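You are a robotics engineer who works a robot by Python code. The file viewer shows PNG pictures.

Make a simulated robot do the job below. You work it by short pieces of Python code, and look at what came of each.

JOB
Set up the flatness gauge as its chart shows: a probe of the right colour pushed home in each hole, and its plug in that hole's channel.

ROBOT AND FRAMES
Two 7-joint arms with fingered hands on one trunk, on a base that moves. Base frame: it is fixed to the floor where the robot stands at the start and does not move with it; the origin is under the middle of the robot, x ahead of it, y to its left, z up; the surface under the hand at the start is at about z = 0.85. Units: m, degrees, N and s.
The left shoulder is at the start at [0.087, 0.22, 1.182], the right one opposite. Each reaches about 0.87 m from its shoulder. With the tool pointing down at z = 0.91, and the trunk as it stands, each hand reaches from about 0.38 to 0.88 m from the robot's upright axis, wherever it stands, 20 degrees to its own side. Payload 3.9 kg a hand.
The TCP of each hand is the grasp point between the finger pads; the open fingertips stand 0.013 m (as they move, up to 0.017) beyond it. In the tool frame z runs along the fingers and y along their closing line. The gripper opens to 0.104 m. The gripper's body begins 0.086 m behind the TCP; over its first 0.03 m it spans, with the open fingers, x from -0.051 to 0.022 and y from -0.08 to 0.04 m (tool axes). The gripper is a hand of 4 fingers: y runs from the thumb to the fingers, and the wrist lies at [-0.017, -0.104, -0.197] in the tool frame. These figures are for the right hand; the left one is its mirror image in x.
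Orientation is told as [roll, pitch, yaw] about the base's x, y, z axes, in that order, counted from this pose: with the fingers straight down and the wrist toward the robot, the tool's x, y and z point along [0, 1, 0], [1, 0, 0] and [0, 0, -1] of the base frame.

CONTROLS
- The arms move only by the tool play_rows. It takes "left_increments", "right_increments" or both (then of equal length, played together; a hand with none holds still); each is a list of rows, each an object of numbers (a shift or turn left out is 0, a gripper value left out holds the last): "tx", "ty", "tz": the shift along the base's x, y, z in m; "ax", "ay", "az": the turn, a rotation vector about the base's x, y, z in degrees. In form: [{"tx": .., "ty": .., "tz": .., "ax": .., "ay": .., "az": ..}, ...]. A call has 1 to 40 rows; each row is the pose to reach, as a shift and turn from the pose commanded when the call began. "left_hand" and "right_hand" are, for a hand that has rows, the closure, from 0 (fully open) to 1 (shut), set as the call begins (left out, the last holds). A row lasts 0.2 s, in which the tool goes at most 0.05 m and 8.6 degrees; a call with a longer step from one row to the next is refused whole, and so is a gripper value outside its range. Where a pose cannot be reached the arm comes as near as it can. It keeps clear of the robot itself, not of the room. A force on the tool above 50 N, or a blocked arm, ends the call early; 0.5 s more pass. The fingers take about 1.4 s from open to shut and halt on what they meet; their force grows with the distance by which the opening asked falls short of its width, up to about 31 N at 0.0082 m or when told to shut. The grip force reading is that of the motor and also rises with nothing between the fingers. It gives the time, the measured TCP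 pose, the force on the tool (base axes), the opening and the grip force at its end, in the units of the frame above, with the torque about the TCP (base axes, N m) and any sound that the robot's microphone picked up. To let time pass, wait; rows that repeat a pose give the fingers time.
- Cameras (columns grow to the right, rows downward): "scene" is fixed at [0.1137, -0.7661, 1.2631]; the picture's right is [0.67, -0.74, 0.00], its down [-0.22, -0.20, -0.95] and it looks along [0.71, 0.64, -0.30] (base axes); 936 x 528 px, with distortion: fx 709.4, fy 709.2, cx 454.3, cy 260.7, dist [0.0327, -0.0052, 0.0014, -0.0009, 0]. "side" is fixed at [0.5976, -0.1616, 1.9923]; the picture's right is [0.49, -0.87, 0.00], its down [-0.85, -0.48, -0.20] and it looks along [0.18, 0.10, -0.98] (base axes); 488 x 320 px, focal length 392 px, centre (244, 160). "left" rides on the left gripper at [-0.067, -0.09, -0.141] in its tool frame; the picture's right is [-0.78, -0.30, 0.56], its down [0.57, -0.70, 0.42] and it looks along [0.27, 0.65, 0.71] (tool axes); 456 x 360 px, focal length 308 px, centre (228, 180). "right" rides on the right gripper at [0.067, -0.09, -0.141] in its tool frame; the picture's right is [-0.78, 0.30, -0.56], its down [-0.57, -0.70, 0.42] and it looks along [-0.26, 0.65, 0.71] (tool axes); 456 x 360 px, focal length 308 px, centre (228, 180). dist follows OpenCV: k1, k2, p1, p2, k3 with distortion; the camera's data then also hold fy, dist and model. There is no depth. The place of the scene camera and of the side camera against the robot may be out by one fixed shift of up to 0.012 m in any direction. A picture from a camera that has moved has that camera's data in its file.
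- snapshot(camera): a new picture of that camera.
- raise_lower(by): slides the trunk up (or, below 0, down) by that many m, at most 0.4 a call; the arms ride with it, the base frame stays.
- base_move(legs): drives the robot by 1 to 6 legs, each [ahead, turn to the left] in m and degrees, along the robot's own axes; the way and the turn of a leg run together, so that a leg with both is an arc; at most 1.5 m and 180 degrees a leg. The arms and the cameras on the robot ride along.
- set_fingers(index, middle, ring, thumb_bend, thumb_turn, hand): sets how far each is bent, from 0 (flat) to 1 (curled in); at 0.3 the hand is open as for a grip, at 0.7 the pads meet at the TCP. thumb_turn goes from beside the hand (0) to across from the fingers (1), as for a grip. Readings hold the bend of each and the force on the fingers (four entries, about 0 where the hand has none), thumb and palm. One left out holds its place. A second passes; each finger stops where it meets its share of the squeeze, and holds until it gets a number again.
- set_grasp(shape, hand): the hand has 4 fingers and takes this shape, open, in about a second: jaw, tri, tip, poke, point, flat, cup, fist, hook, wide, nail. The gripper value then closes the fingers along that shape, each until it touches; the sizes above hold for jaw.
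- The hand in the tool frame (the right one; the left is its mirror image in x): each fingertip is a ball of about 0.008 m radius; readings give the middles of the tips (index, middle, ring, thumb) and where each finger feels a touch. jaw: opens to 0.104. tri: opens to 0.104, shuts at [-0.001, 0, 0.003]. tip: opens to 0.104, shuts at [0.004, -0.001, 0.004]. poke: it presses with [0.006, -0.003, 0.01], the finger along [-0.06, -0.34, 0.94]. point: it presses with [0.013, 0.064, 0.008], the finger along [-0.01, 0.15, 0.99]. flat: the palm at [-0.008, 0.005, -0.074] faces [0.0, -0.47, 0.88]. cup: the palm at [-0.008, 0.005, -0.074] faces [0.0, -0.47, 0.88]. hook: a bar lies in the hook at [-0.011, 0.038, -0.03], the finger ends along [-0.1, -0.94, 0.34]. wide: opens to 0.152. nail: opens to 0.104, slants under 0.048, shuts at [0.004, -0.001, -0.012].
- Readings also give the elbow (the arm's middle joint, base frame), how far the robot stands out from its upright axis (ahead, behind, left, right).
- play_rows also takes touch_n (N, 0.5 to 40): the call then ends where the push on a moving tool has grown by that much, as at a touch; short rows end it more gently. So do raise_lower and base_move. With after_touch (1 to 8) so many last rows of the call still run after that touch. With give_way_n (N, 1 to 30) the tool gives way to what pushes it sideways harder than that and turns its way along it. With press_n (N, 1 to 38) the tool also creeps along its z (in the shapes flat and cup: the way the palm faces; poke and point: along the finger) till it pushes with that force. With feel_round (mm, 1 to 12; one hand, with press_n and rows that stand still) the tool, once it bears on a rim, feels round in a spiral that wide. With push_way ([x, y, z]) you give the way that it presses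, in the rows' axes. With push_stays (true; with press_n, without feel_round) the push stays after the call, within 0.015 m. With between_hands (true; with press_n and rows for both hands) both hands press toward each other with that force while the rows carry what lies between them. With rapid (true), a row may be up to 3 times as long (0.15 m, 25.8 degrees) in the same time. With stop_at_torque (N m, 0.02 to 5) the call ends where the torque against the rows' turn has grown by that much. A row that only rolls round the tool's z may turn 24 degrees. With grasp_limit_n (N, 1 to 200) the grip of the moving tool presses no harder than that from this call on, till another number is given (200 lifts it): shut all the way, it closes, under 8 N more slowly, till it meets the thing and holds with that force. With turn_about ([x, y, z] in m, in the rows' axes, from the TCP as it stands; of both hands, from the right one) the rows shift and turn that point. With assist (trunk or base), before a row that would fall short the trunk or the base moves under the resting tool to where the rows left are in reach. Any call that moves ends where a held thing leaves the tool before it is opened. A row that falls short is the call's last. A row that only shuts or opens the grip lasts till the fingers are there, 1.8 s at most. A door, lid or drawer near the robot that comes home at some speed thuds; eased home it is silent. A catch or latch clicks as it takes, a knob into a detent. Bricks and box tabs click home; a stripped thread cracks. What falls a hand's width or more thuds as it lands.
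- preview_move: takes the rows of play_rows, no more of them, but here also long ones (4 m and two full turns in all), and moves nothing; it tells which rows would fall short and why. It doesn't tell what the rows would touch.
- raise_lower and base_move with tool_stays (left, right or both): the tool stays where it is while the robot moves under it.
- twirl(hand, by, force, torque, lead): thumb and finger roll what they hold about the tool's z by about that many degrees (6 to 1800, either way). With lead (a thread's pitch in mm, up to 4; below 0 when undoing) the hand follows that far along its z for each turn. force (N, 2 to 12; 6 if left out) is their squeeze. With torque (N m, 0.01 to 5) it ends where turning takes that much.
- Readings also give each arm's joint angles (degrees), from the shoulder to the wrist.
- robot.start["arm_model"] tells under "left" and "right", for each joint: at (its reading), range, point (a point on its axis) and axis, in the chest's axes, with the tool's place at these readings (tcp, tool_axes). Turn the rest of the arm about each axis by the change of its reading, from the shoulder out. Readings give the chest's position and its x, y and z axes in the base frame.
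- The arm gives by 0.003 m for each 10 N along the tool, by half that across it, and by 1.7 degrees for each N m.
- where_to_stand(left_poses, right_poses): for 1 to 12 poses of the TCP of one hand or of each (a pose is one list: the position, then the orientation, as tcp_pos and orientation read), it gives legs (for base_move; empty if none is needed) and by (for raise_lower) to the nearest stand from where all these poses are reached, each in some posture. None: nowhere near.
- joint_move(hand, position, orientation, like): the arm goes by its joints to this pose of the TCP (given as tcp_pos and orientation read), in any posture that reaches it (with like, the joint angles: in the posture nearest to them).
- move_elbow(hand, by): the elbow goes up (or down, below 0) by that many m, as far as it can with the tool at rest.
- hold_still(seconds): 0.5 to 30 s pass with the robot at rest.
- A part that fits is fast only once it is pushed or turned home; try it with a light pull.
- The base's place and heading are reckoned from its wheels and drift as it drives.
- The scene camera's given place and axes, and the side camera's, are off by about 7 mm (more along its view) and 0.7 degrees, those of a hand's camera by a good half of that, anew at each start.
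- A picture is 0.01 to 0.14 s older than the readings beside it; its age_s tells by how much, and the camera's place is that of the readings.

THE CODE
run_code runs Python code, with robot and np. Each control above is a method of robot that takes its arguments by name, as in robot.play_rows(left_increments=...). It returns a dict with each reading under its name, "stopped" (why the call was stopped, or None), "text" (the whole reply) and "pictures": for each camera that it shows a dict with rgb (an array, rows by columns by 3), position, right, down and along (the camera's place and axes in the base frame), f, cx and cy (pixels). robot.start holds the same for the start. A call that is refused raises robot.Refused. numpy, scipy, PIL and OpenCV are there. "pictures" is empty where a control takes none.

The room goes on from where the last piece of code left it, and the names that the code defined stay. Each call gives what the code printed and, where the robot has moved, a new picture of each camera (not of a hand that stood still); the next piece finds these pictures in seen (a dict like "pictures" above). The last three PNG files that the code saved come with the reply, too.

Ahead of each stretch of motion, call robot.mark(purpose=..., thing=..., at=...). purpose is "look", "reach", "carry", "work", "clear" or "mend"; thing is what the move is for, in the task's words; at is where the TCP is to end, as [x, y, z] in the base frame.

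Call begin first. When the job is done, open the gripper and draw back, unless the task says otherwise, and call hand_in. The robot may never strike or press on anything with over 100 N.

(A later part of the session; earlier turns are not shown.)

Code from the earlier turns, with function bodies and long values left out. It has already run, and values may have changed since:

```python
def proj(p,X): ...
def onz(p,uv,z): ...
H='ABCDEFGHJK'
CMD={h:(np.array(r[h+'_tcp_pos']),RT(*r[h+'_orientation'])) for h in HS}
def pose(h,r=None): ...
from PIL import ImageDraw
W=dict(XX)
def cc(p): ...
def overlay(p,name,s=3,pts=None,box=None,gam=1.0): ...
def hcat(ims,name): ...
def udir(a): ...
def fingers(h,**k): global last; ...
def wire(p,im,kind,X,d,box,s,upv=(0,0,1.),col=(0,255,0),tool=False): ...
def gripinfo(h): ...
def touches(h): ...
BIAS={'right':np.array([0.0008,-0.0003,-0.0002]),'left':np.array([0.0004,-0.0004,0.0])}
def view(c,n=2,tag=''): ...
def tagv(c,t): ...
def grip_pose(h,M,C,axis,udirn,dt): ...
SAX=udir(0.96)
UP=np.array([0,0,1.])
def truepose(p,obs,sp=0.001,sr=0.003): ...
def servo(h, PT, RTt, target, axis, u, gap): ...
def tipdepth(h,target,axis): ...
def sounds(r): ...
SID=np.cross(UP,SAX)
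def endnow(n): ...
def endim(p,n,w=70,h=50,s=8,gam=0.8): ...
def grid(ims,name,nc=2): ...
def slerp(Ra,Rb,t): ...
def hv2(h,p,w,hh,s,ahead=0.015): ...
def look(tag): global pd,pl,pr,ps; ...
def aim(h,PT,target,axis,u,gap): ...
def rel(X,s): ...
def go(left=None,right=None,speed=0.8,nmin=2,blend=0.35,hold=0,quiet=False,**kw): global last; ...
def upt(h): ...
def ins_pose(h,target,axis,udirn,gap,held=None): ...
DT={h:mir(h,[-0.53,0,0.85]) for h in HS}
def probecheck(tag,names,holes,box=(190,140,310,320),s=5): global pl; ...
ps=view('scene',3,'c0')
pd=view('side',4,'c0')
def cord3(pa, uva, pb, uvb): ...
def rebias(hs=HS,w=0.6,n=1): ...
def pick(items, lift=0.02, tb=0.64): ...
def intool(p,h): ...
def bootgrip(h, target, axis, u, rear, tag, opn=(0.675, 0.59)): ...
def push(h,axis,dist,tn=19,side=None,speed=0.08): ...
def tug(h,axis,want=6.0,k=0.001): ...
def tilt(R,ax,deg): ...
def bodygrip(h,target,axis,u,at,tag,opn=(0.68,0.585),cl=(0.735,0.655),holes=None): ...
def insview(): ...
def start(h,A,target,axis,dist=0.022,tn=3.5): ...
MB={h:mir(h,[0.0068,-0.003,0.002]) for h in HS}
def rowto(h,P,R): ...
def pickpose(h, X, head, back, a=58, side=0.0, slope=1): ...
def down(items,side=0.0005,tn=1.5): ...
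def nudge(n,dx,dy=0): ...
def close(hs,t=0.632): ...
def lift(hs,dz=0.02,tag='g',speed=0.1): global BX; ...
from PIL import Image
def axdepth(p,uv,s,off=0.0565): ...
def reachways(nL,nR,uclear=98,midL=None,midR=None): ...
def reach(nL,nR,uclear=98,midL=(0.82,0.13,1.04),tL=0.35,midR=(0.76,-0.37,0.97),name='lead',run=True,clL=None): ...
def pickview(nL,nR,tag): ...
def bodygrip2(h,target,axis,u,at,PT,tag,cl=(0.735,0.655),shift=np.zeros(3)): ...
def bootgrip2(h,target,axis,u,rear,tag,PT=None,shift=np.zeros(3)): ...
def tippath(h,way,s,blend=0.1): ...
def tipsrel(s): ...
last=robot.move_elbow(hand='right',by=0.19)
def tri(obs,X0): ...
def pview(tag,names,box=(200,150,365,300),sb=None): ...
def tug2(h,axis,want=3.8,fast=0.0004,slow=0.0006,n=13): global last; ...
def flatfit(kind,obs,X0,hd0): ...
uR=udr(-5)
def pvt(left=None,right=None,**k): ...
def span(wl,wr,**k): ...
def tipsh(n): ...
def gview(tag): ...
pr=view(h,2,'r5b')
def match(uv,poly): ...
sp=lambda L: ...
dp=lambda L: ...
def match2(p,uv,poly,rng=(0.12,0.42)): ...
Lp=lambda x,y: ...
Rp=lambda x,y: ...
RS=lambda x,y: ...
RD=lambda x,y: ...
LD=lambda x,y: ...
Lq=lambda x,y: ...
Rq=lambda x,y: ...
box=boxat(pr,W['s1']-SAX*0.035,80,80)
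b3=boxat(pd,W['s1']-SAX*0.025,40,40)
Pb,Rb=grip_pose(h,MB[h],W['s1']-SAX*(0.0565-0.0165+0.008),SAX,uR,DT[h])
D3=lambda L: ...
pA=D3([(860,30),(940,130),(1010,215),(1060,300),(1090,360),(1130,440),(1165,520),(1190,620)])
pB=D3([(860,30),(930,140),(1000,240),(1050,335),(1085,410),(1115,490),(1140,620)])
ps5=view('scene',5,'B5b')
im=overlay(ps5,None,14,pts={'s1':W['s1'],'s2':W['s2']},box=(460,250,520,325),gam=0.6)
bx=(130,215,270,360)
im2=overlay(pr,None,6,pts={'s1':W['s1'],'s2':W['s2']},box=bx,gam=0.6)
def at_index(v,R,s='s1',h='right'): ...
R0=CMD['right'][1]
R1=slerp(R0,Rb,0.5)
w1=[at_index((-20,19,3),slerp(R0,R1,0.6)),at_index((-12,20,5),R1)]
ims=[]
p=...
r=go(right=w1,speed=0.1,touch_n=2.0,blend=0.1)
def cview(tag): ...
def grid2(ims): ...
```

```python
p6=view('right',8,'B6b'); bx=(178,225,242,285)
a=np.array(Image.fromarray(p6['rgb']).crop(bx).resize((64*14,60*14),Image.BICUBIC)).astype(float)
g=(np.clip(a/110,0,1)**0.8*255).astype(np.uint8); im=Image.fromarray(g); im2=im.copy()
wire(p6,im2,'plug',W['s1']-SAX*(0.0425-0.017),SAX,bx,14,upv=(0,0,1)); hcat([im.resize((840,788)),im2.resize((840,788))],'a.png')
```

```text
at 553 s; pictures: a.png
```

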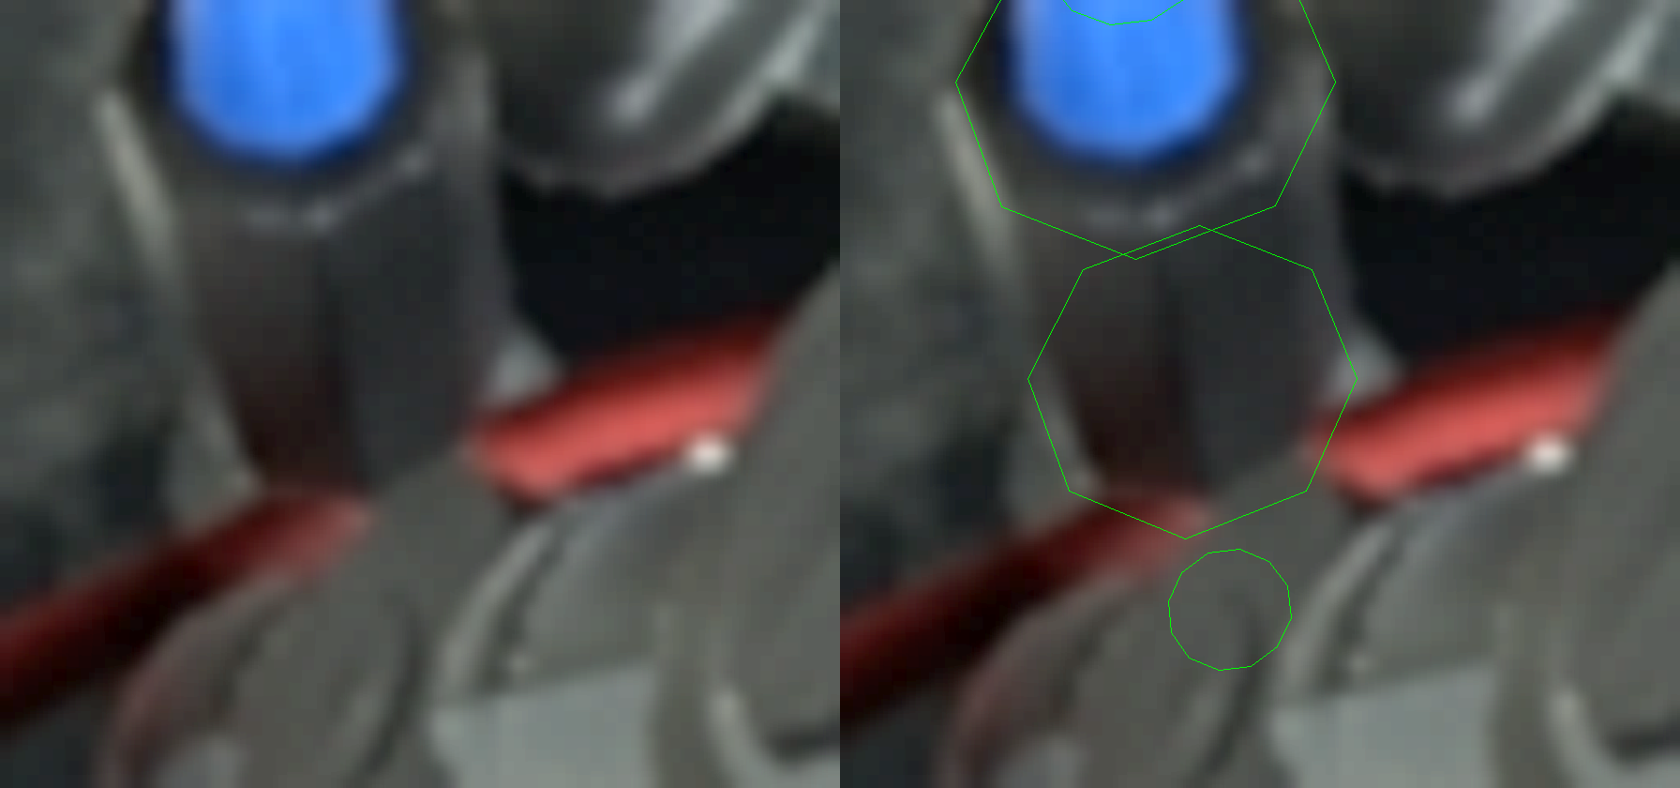

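```python
rebias(('right',))
w2=[at_index((-11.3,14,11),R1),at_index((-11.3,9,18),R1),at_index((-11.8,5,23),R1)]
robot.mark(purpose='mend',thing='red cord lying in the gap of the plug in channel 1',at=[float(x) for x in w2[-1][0]])
r=go(right=w2,speed=0.1,touch_n=2.5,blend=0.1); tipsrel('s1'); print(r['right_finger forces']); touches('right')
cview('B7')
```

```text
right err-bias [-0.3 -1.5 -1.6]
t 555.1 stopped: None
right tcp [0.8707, -0.1248, 0.9217] [-56.3, 5.3, 83.9] F [-0.4, -0.8, -0.4] T [0.03, 0.01, -0.01] w 0.0217 ff 0.1 q [87, 42, -122, 100, -32, -31, 65]
0 [-11.3   6.3  23.7]
3 [-13.3 -30.6  27.4]
[0.0, 0.0, 0.0, 0.0, 0.0, 0.1]
right touch world []
at 555 s; pictures: scene, right, side, a.png
```

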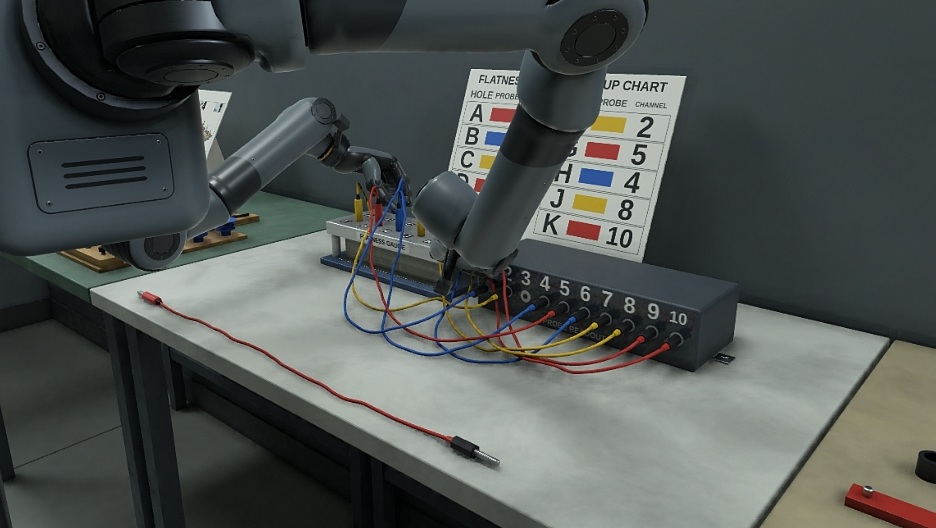

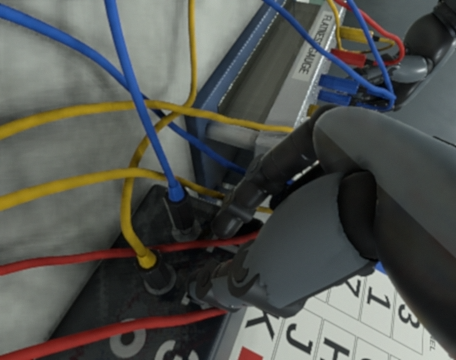

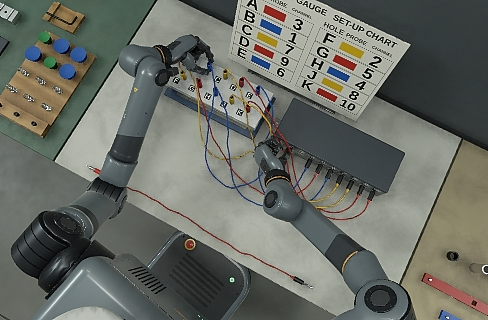

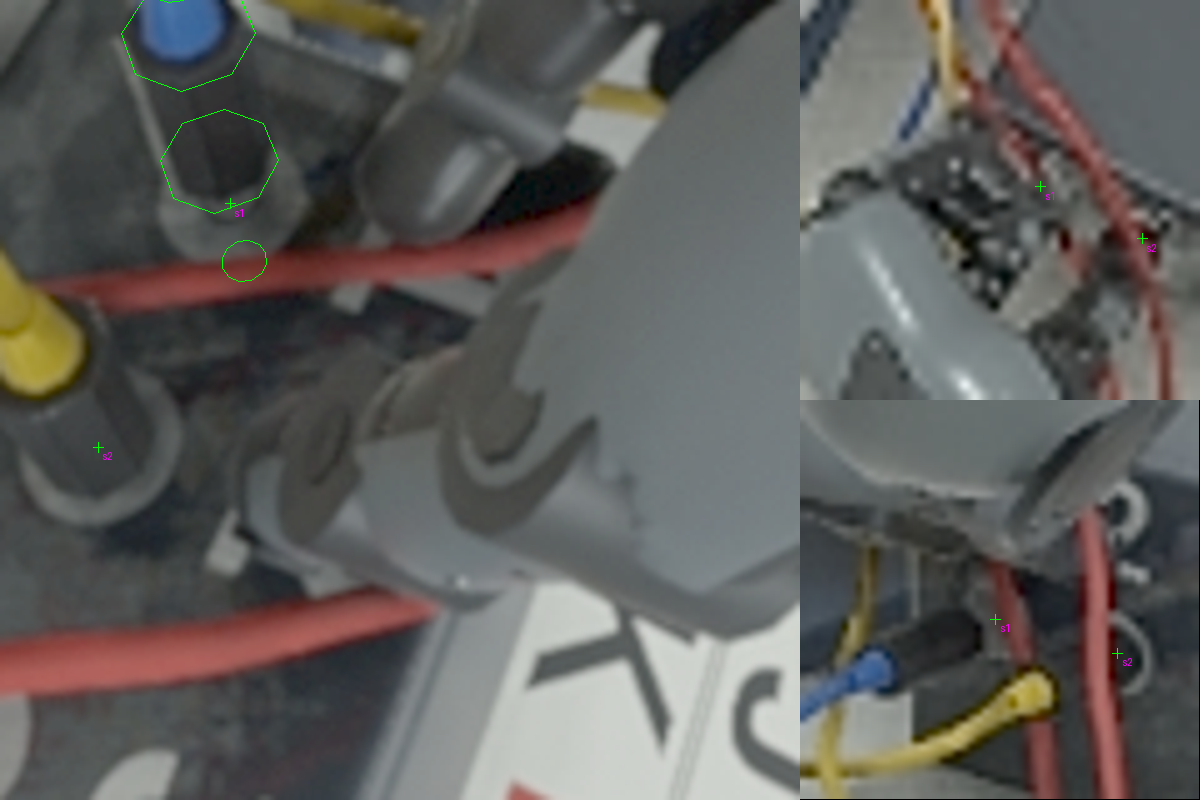

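```python
rebias(('right',),0.4)
Pb,Rb=grip_pose('right',MB['right'],W['s1']-SAX*(0.0565-0.017+0.008),SAX,uR,DT['right'])
w3=[at_index((-18,3,25),R1),at_index((-30,3,25),R1),at_index((-40,12,17),slerp(R1,Rb,0.5)),at_index((-45,17,3),Rb),at_index((-46.5,15,-1),Rb)]
tippath('right',w3,'s1')
robot.mark(purpose='mend',thing='red cord lying in the gap of the plug in channel 1',at=[float(x) for x in w3[-1][0]])
r=go(right=w3,speed=0.2,blend=0.15); tipsrel('s1'); print(r['right_finger forces']); touches('right')
cview('B8')
```

```text
right err-bias [0.7 1.3 0.6]
[[-11.5, 5.5, 23.2], [-13.3, -31.4, 27.0]]
[[-18.2, 3.7, 24.5], [-20.0, -33.1, 28.2]]
[[-24.8, 3.5, 24.6], [-26.6, -33.4, 28.3]]
[[-30.5, 4.9, 23.3], [-31.8, -32.0, 27.0]]
[[-35.0, 7.5, 21.0], [-35.7, -29.4, 24.7]]
[[-38.3, 10.5, 17.5], [-38.2, -26.4, 21.2]]
[[-41.0, 13.1, 13.2], [-40.1, -23.8, 16.9]]
[[-43.1, 14.9, 8.2], [-41.4, -21.9, 11.9]]
[[-45.1, 16.0, 2.8], [-42.6, -20.8, 6.5]]
[[-46.5, 15.0, -1.0], [-43.9, -21.8, 2.6]]
t 557.0 stopped: None
right tcp [0.8353, -0.1169, 0.8973] [-55.7, 5.4, 90.8] F [0.9, 0.2, -0.2] T [-0.02, 0.01, -0.02] w 0.0213 ff 0.0 q [82, 43, -121, 100, -44, -27, 68]
0 [-47.5  14.6  -0.7]
3 [-45.  -22.2   3. ]
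[0.1, 0.0, 0.1, 0.0, 0.1, 0.1]
right touch world []
at 557 s; pictures: scene, right, side, a.png
```

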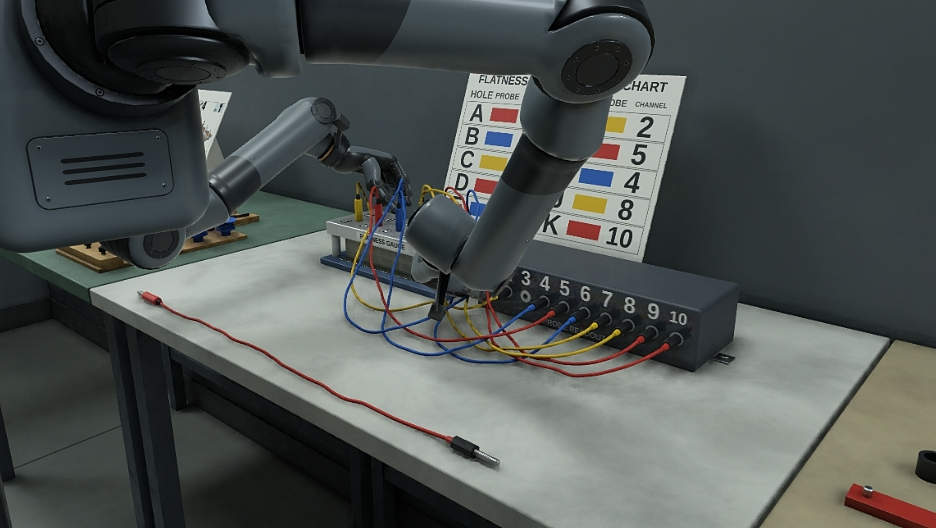

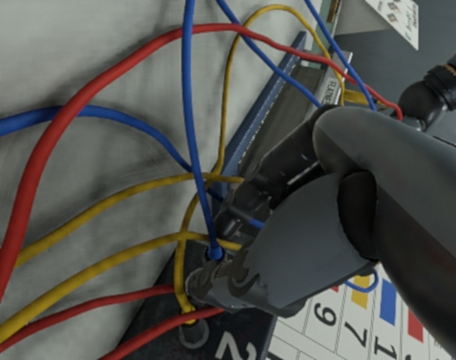

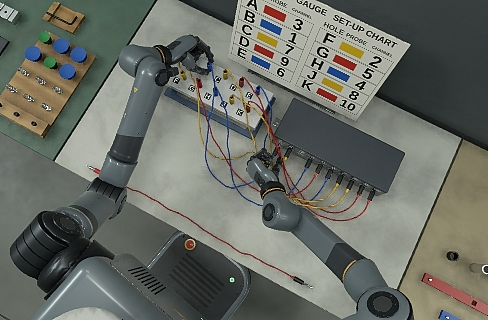

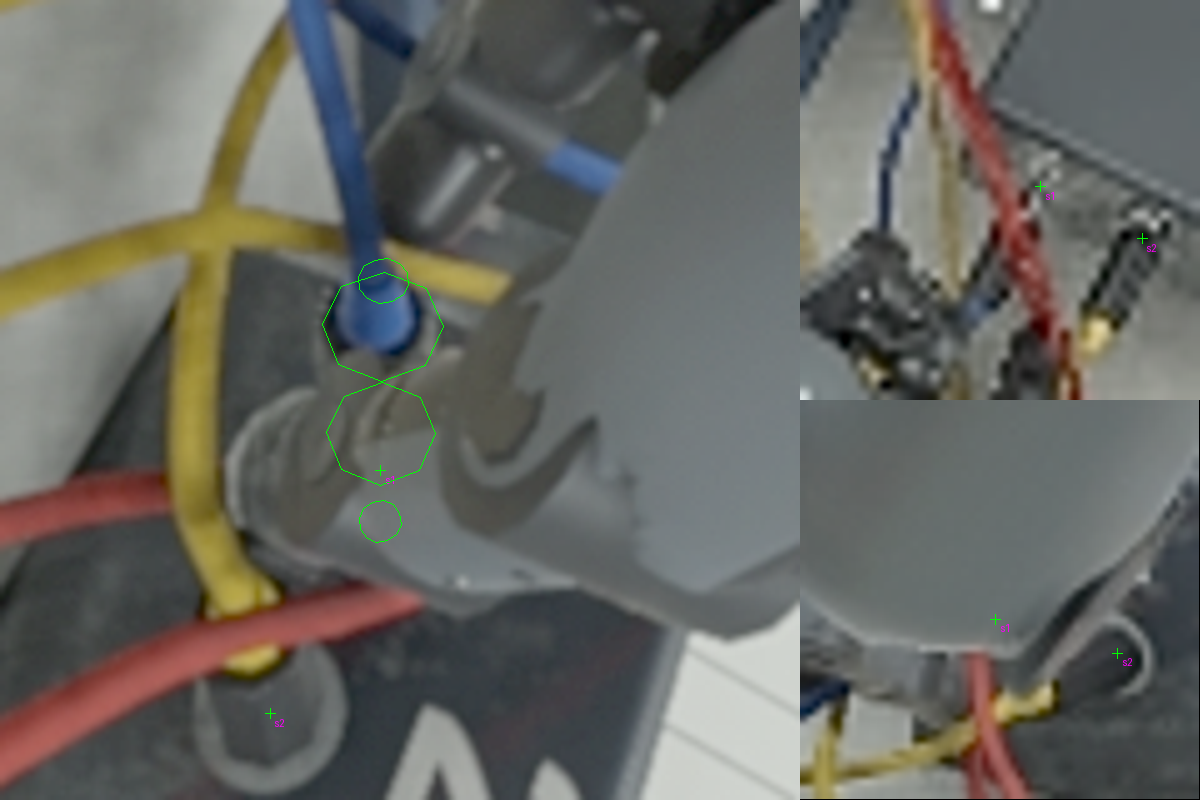

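```python
p8=view('side',8,'B8b'); bx=(266,134,294,164)
im=overlay(p8,None,28,pts={},box=bx,gam=0.75); im2=overlay(p8,None,28,pts={'s1':W['s1']},box=bx,gam=0.75); wire(p8,im2,'plug',W['s1']-SAX*(0.0425-0.017),SAX,bx,28,upv=(0,0,1))
d=ImageDraw.Draw(im2)
for al in (-7,-12,-17,-22,-27):
    u=(proj(cc(p8),W['s1']+SAX*al/1000+UP*0.0085)[0]-bx[:2])*28; d.ellipse([u[0]-3,u[1]-3,u[0]+3,u[1]+3],fill=(0,255,255)); d.text((u[0]+6,u[1]),str(al),fill=(0,255,255))
hcat([im,im2],'a.png')
```

```text
at 557 s; pictures: a.png
```

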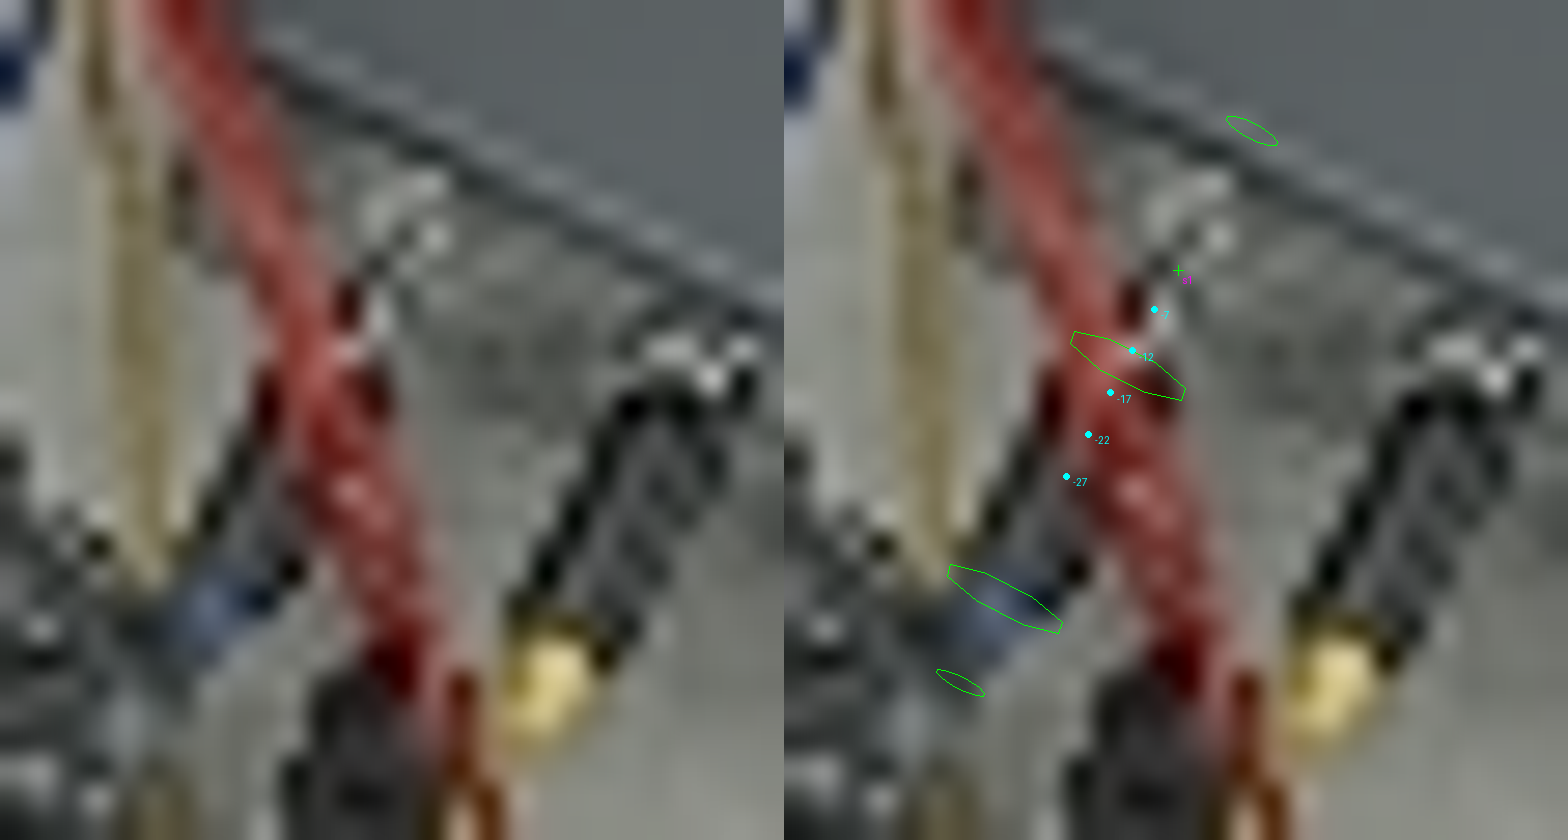

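```python
pY=[(266+x/28,134+y/28) for x,y in [(80,-100),(95,0),(125,170),(140,350),(150,560),(160,800),(185,1000),(260,1300)]]
for uv in [(120,255),(230,228),(330,238),(400,258),(450,275),(500,290)]:
    X,e=match2(pr,(140+uv[0]/5,190+uv[1]/5),pY,(0.08,0.25)); print(uv,rel(X,'s1'),round(e,1))
p8r=view('right',6,'B8b'); bx=(165,195,265,300); im=overlay(p8r,None,9,pts={},box=bx,gam=0.55)
im2=overlay(p8,None,14,pts={},box=(245,120,300,187),gam=0.7); hcat([im,im2],'a.png')
```

```text
(120, 255) [-91.7 -28.8 -10.7] 0.0
(230, 228) [-72.8 -13.1 -10.4] 0.0
(330, 238) [  4.9  32.7 -22.9] 0.0
(400, 258) [  1.3  31.7 -10.9] 0.0
(450, 275) [-5.5 28.2 -1.7] 0.0
(500, 290) [-8.  27.4  6.1] 0.0
at 557 s; pictures: a.png
```

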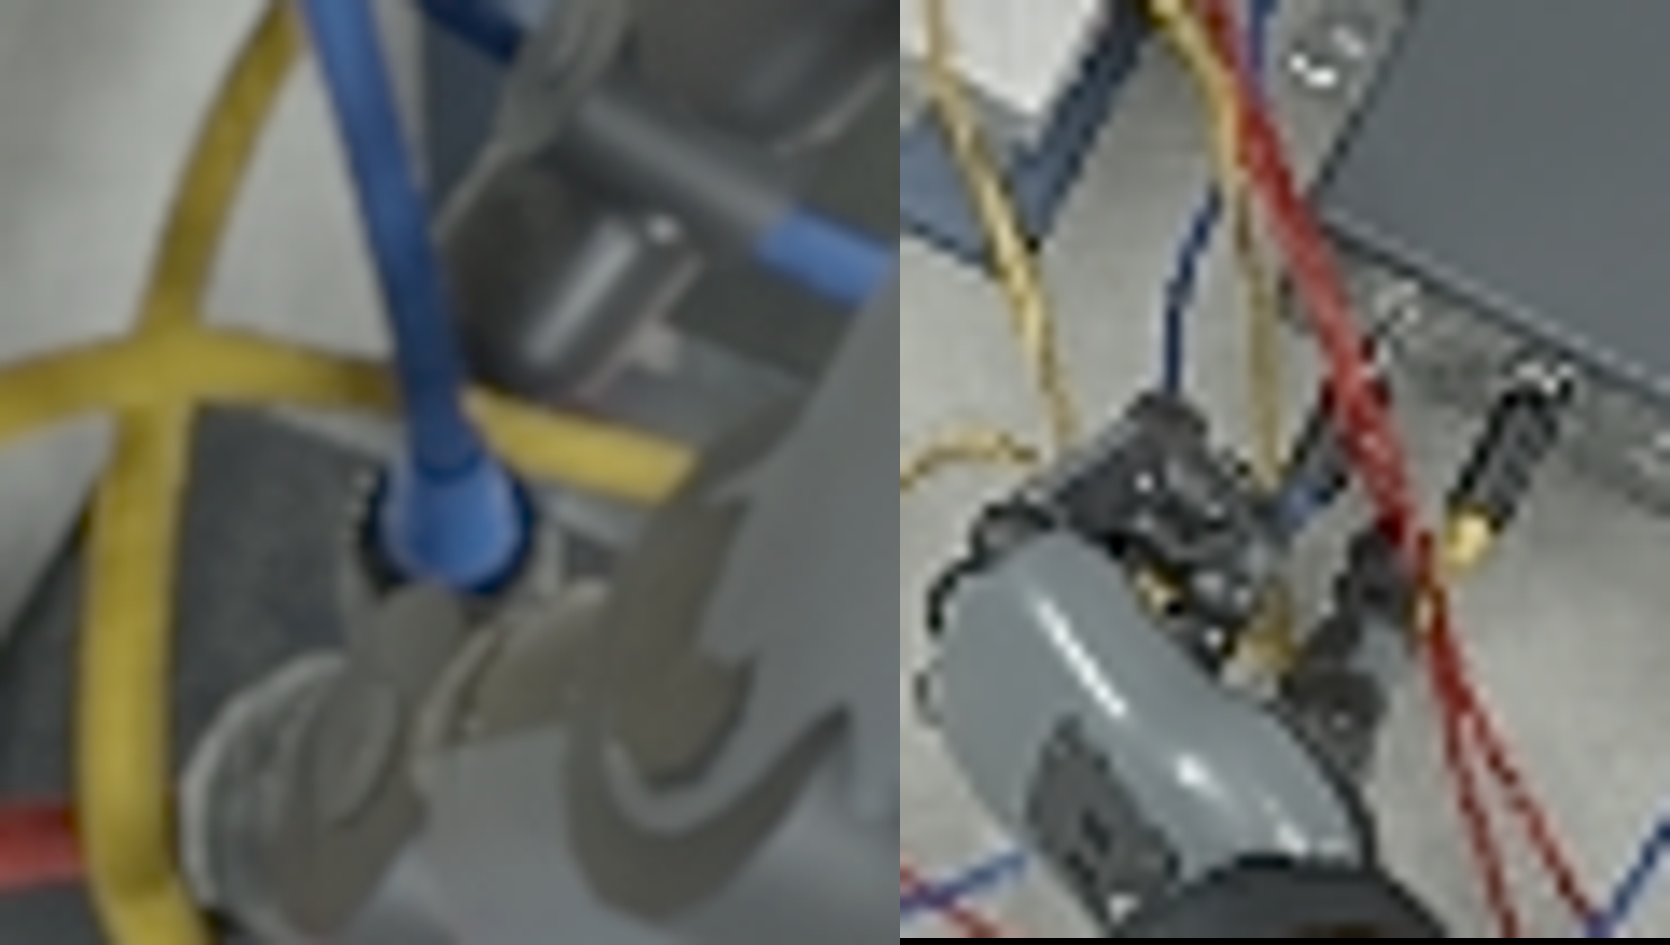

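```python
rebias(('right',),0.5)
Pb,Rb=grip_pose('right',MB['right'],W['s1']-SAX*(0.0565-0.017+0.008),SAX,uR,DT['right'])
Ry=slerp(Rb,R0,0.9)
w4=[at_index((-50,14,10),slerp(Rb,Ry,0.4)),at_index((-48,3,19),slerp(Rb,Ry,0.85)),at_index((-42,-1,17),Ry),at_index((-41.5,6,15),Ry),at_index((-41.5,11.5,11),Ry),at_index((-42,15,5.5),slerp(Rb,Ry,0.8)),at_index((-43.5,15,0),slerp(Rb,Ry,0.45)),at_index((-47,12.3,-1.8),Rb)]
tippath('right',w4,'s1')
robot.mark(purpose='mend',thing='yellow cord beside the boot of the plug in channel 1',at=[float(x) for x in w4[-1][0]])
r=go(right=w4,speed=0.16,blend=0.08); tipsrel('s1'); print(r['right_finger forces']); touches('right')
cview('B9'); print(np.round(1000*(Pb-CMD['right'][0]),1))
```

```text
right err-bias [-0.8 -0.4  0.2]
[[-46.9, 14.8, -0.9], [-44.3, -22.0, 2.7]]
[[-49.0, 14.3, 6.4], [-48.5, -22.6, 10.0]]
[[-49.4, 10.6, 12.8], [-51.1, -26.2, 16.5]]
[[-47.5, 3.9, 17.6], [-51.3, -32.8, 21.3]]
[[-42.1, 4.4, 15.1], [-47.4, -32.1, 18.9]]
[[-41.9, 13.6, 7.5], [-46.1, -23.0, 11.2]]
[[-42.9, 15.0, 2.2], [-45.0, -21.8, 5.9]]
[[-44.6, 14.2, -0.6], [-44.5, -22.7, 3.1]]
[[-46.7, 12.5, -1.7], [-44.4, -24.3, 2.0]]
[[-47.0, 12.3, -1.8], [-44.4, -24.5, 1.8]]
t 561.6 stopped: None
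right tcp [0.8374, -0.1185, 0.8972] [-55.9, 5.2, 90.9] F [-1.0, 1.0, 0.7] T [0.02, -0.02, -0.04] w 0.0208 ff 0.1 q [82, 43, -121, 99, -46, -27, 70]
0 [-44.1  12.5  -1.4]
3 [-42.6 -22.3   1.5]
[0.2, 0.0, 0.0, 0.0, 0.0, 0.0]
right touch world []
[-0.2 -1.4  0.3]
at 562 s; pictures: scene, side, a.png
```

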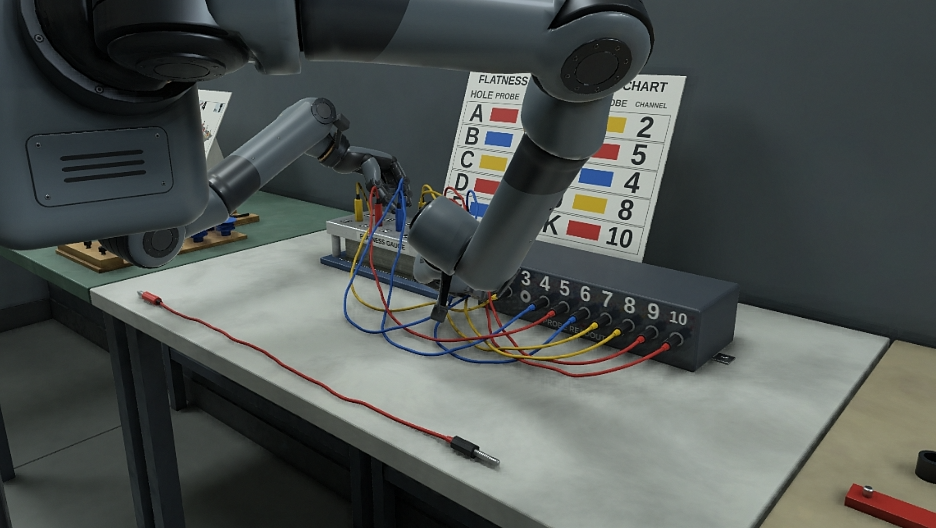

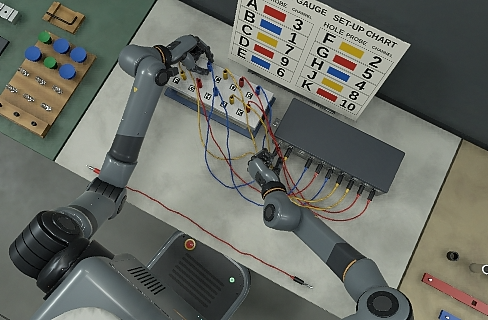

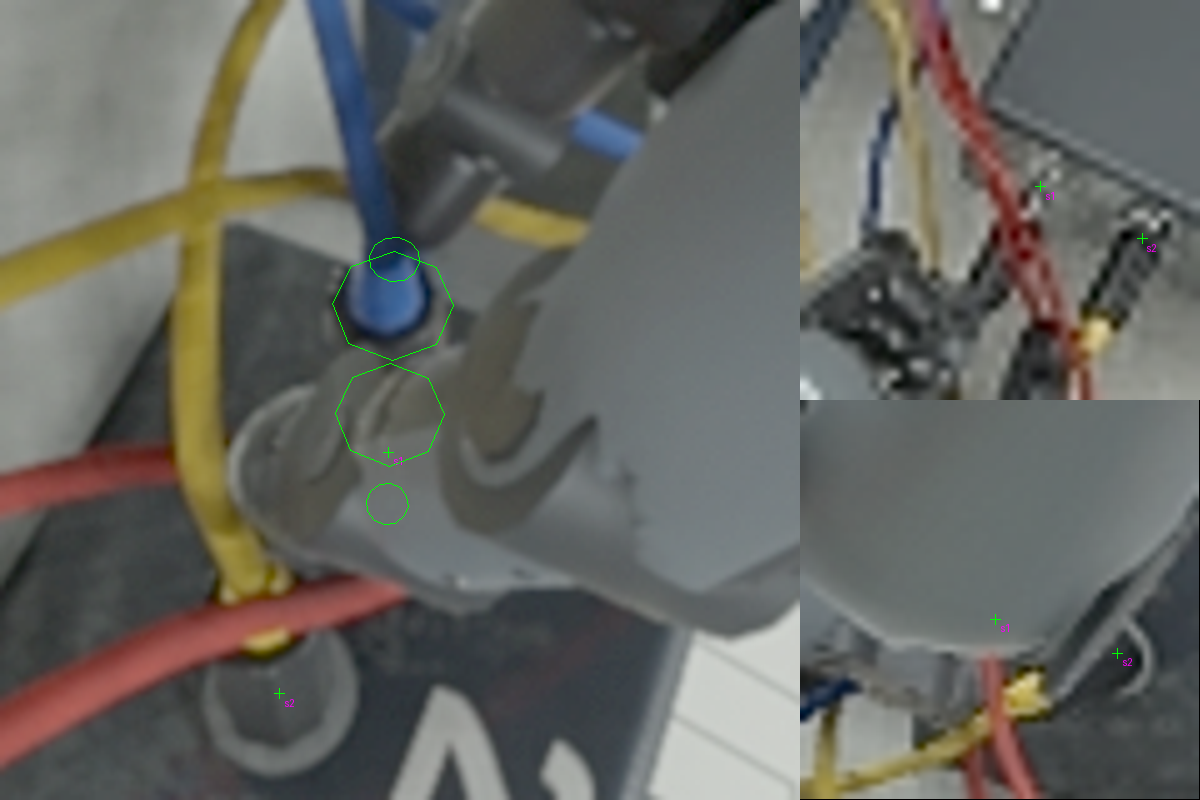

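```python
P,R=pose('right'); ci=np.array([0.0068,0.0051,0.0004]); ct=np.array([0.006,-0.0116,0.0041])
print(rel(P+R@ci,'s1'),rel(P+R@ct,'s1'),last['right_fingertips'])
m=(rel(P+R@ci,'s1')+rel(P+R@ct,'s1'))/2; dv=np.array([-48.0,0,-0.6])-m; print(dv)
Pn=CMD['right'][0]+(SAX*dv[0]+SID*dv[1]+UP*dv[2])/1000
robot.mark(purpose='work',thing='blue plug into channel 1',at=[float(x) for x in Pn])
if np.linalg.norm(dv)>1.2: go(right=[(Pn,CMD['right'][1])],speed=0.2,quiet=True)
r=fingers('right',index=0.73,thumb_bend=0.69); gripinfo('right'); tipsrel('s1'); rebias(('right',),0.4)
cview('B10')
```

```text
[-47.   10.2   0.9] [-43.5  -6.5   1. ] [[0.0069, 0.0076, 0.004], [-0.0107, -0.0064, -0.0561], [-0.0299, -0.0098, -0.0606], [0.0062, -0.0273, 0.0054]]
[-2.75 -1.85 -1.55]
right w 0.0012 ff 8.5 bend [0.72, 1.0, 1.0, 0.7, 0.98] F [2.1, 0.2, -0.7] stopped None
right index [ 0.831  -0.1179  0.8864] thumb [ 0.8336 -0.1347  0.887 ] tool [0.0072 0.0047 0.0015] [ 0.0067 -0.0122  0.0039] forces [8.2, 0.1, 0.0, 0.1, 8.4, 0.0] {'right_touch': [[0.0052, -0.0005, -0.001], None, None, [0.0036, -0.006, 0.0028]]}
right pinch centre [ 0.0069 -0.0038  0.0027] line [ 0.0293  0.9896 -0.1405] contacts [([-2.0, -5.2, -2.5], 37), ([-3.1, 6.2, -1.1], 28)]
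0 [-49.9   6.4  -3.6]
3 [-47.7 -10.5  -3.1]
right err-bias [ 1.  -0.8 -1.1]
at 564 s; pictures: scene, right, side, a.png
```

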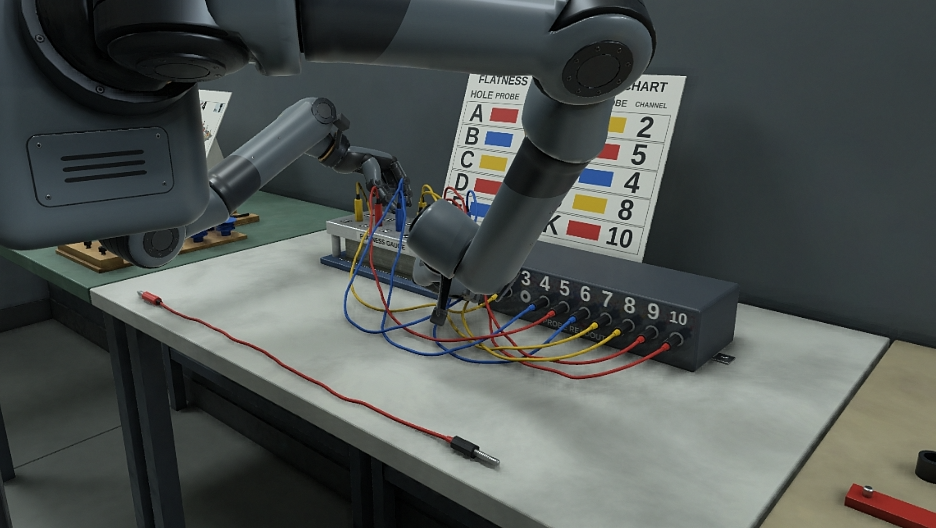

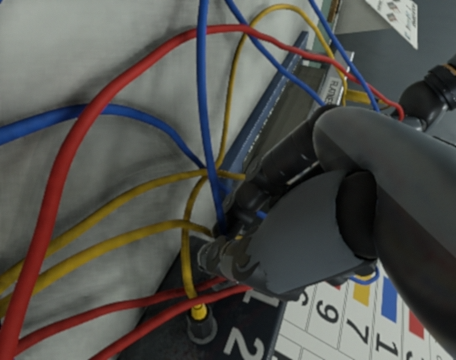

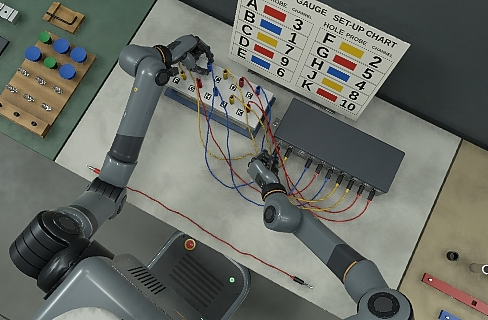

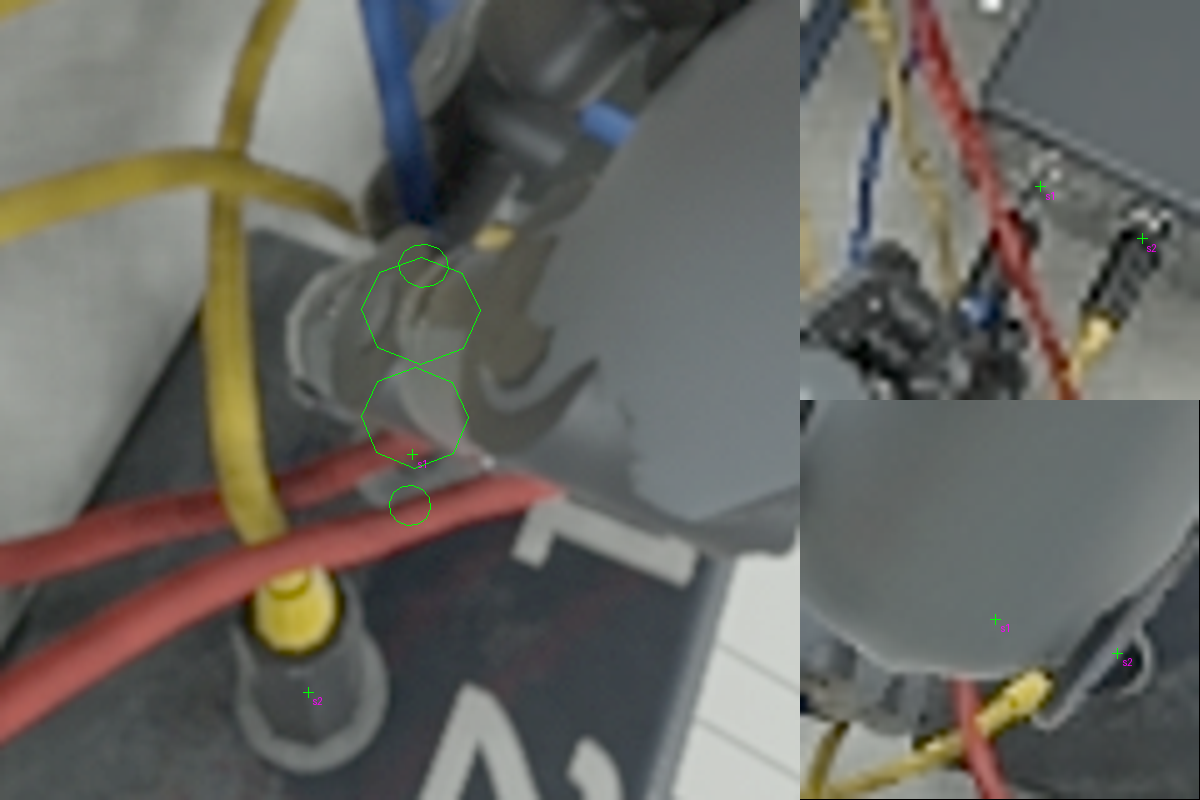

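```python
robot.mark(purpose='work',thing='blue plug into channel 1',at=[float(x) for x in CMD['right'][0]+SAX*0.018])
r=push('right',SAX,0.027,tn=19,side=UP*0.001+SID*0.0006); tipsrel('s1'); cview('B11')
```

```text
t 566.2 stopped: stopped in row 8 (right hand): the force on the tool changed by as much as was asked; the commanded pose now lies on the row's line, as far along as the tool got
right tcp [0.8391, -0.1199, 0.8913] [-54.7, 5.1, 91.1] F [-2.6, 0.3, -0.5] T [0.04, -0.05, -0.04] w 0.0 ff 2.4 q [80, 43, -120, 98, -46, -25, 70]
[3.6, 0.1, 0.0, 0.0, 1.1, 0.0] cmd [5.7 0.6 0.9] moved [ 5.2  2.  -2.3]
right pinch centre [ 0.0072 -0.0052  0.0025] line [-0.1053  0.963  -0.2483] contacts [([-2.0, -3.2, -1.9], 55), ([-5.3, 4.1, -0.9], 46)]
0 [-45.    4.9  -4.6]
3 [-43.1  -8.1  -6.5]
at 566 s; pictures: scene, right, side, a.png
```

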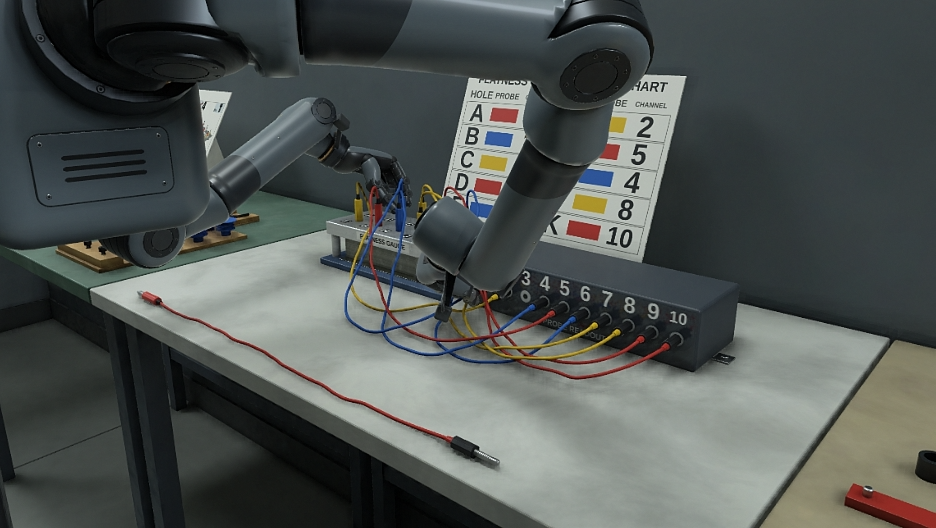

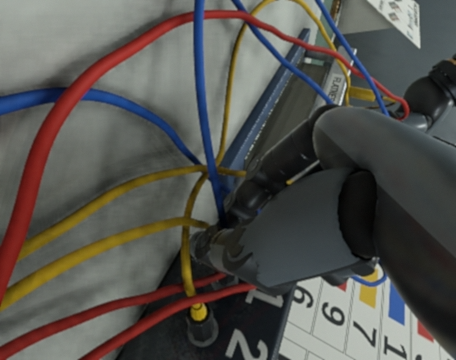

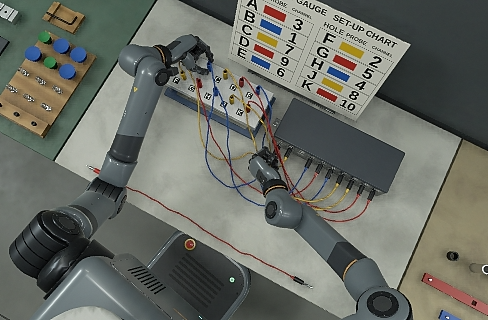

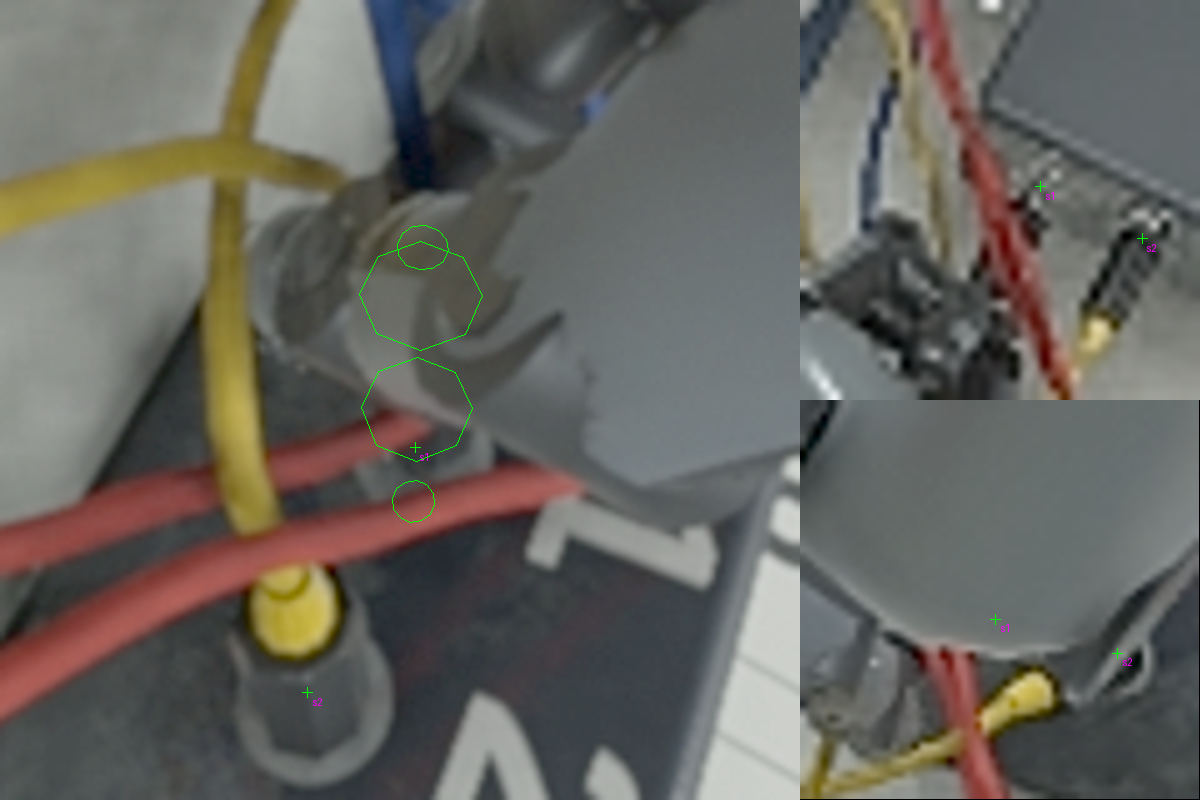

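```python
robot.mark(purpose='mend',thing='blue plug in channel 1, new grip on the boot',at=[float(x) for x in CMD['right'][0]+UP*0.005])
r=fingers('right',index=0.70,thumb_bend=0.64,thumb_turn=0.95); tipsrel('s1'); rebias(('right',),0.7)
cview('B12')
p8=view('side',6,'B12b'); bx=(266,134,294,164)
im2=overlay(p8,None,22,pts={'s1':W['s1']},box=bx,gam=0.75); wire(p8,im2,'plug',W['s1']-SAX*(0.0425-0.020),SAX,bx,22,upv=(0,0,1))
bx=(190,225,250,290); im=overlay(pr,None,10,pts={'s1':W['s1']},box=bx,gam=0.55); wire(pr,im,'plug',W['s1']-SAX*(0.0425-0.020),SAX,bx,10,upv=(0,0,1))
hcat([im,im2],'b.png')
```

```text
right w 0.0109 ff 0.0 bend [0.7, 1.0, 1.0, 0.65, 0.97] F [0.2, 0.0, -0.1] stopped None
right index [ 0.8416 -0.1111  0.8846] thumb [ 0.8417 -0.1376  0.8867] tool [0.0066 0.0084 0.0043] [ 0.0071 -0.0182  0.0041] forces [0.1, 0.1, 0.0, 0.0, 0.3, 0.0] {}
0 [-39.3  13.   -5.4]
3 [-39.6 -13.5  -3.3]
right err-bias [ 3.   2.1 -2. ]
at 568 s; pictures: scene, right, side, a.png, b.png
```

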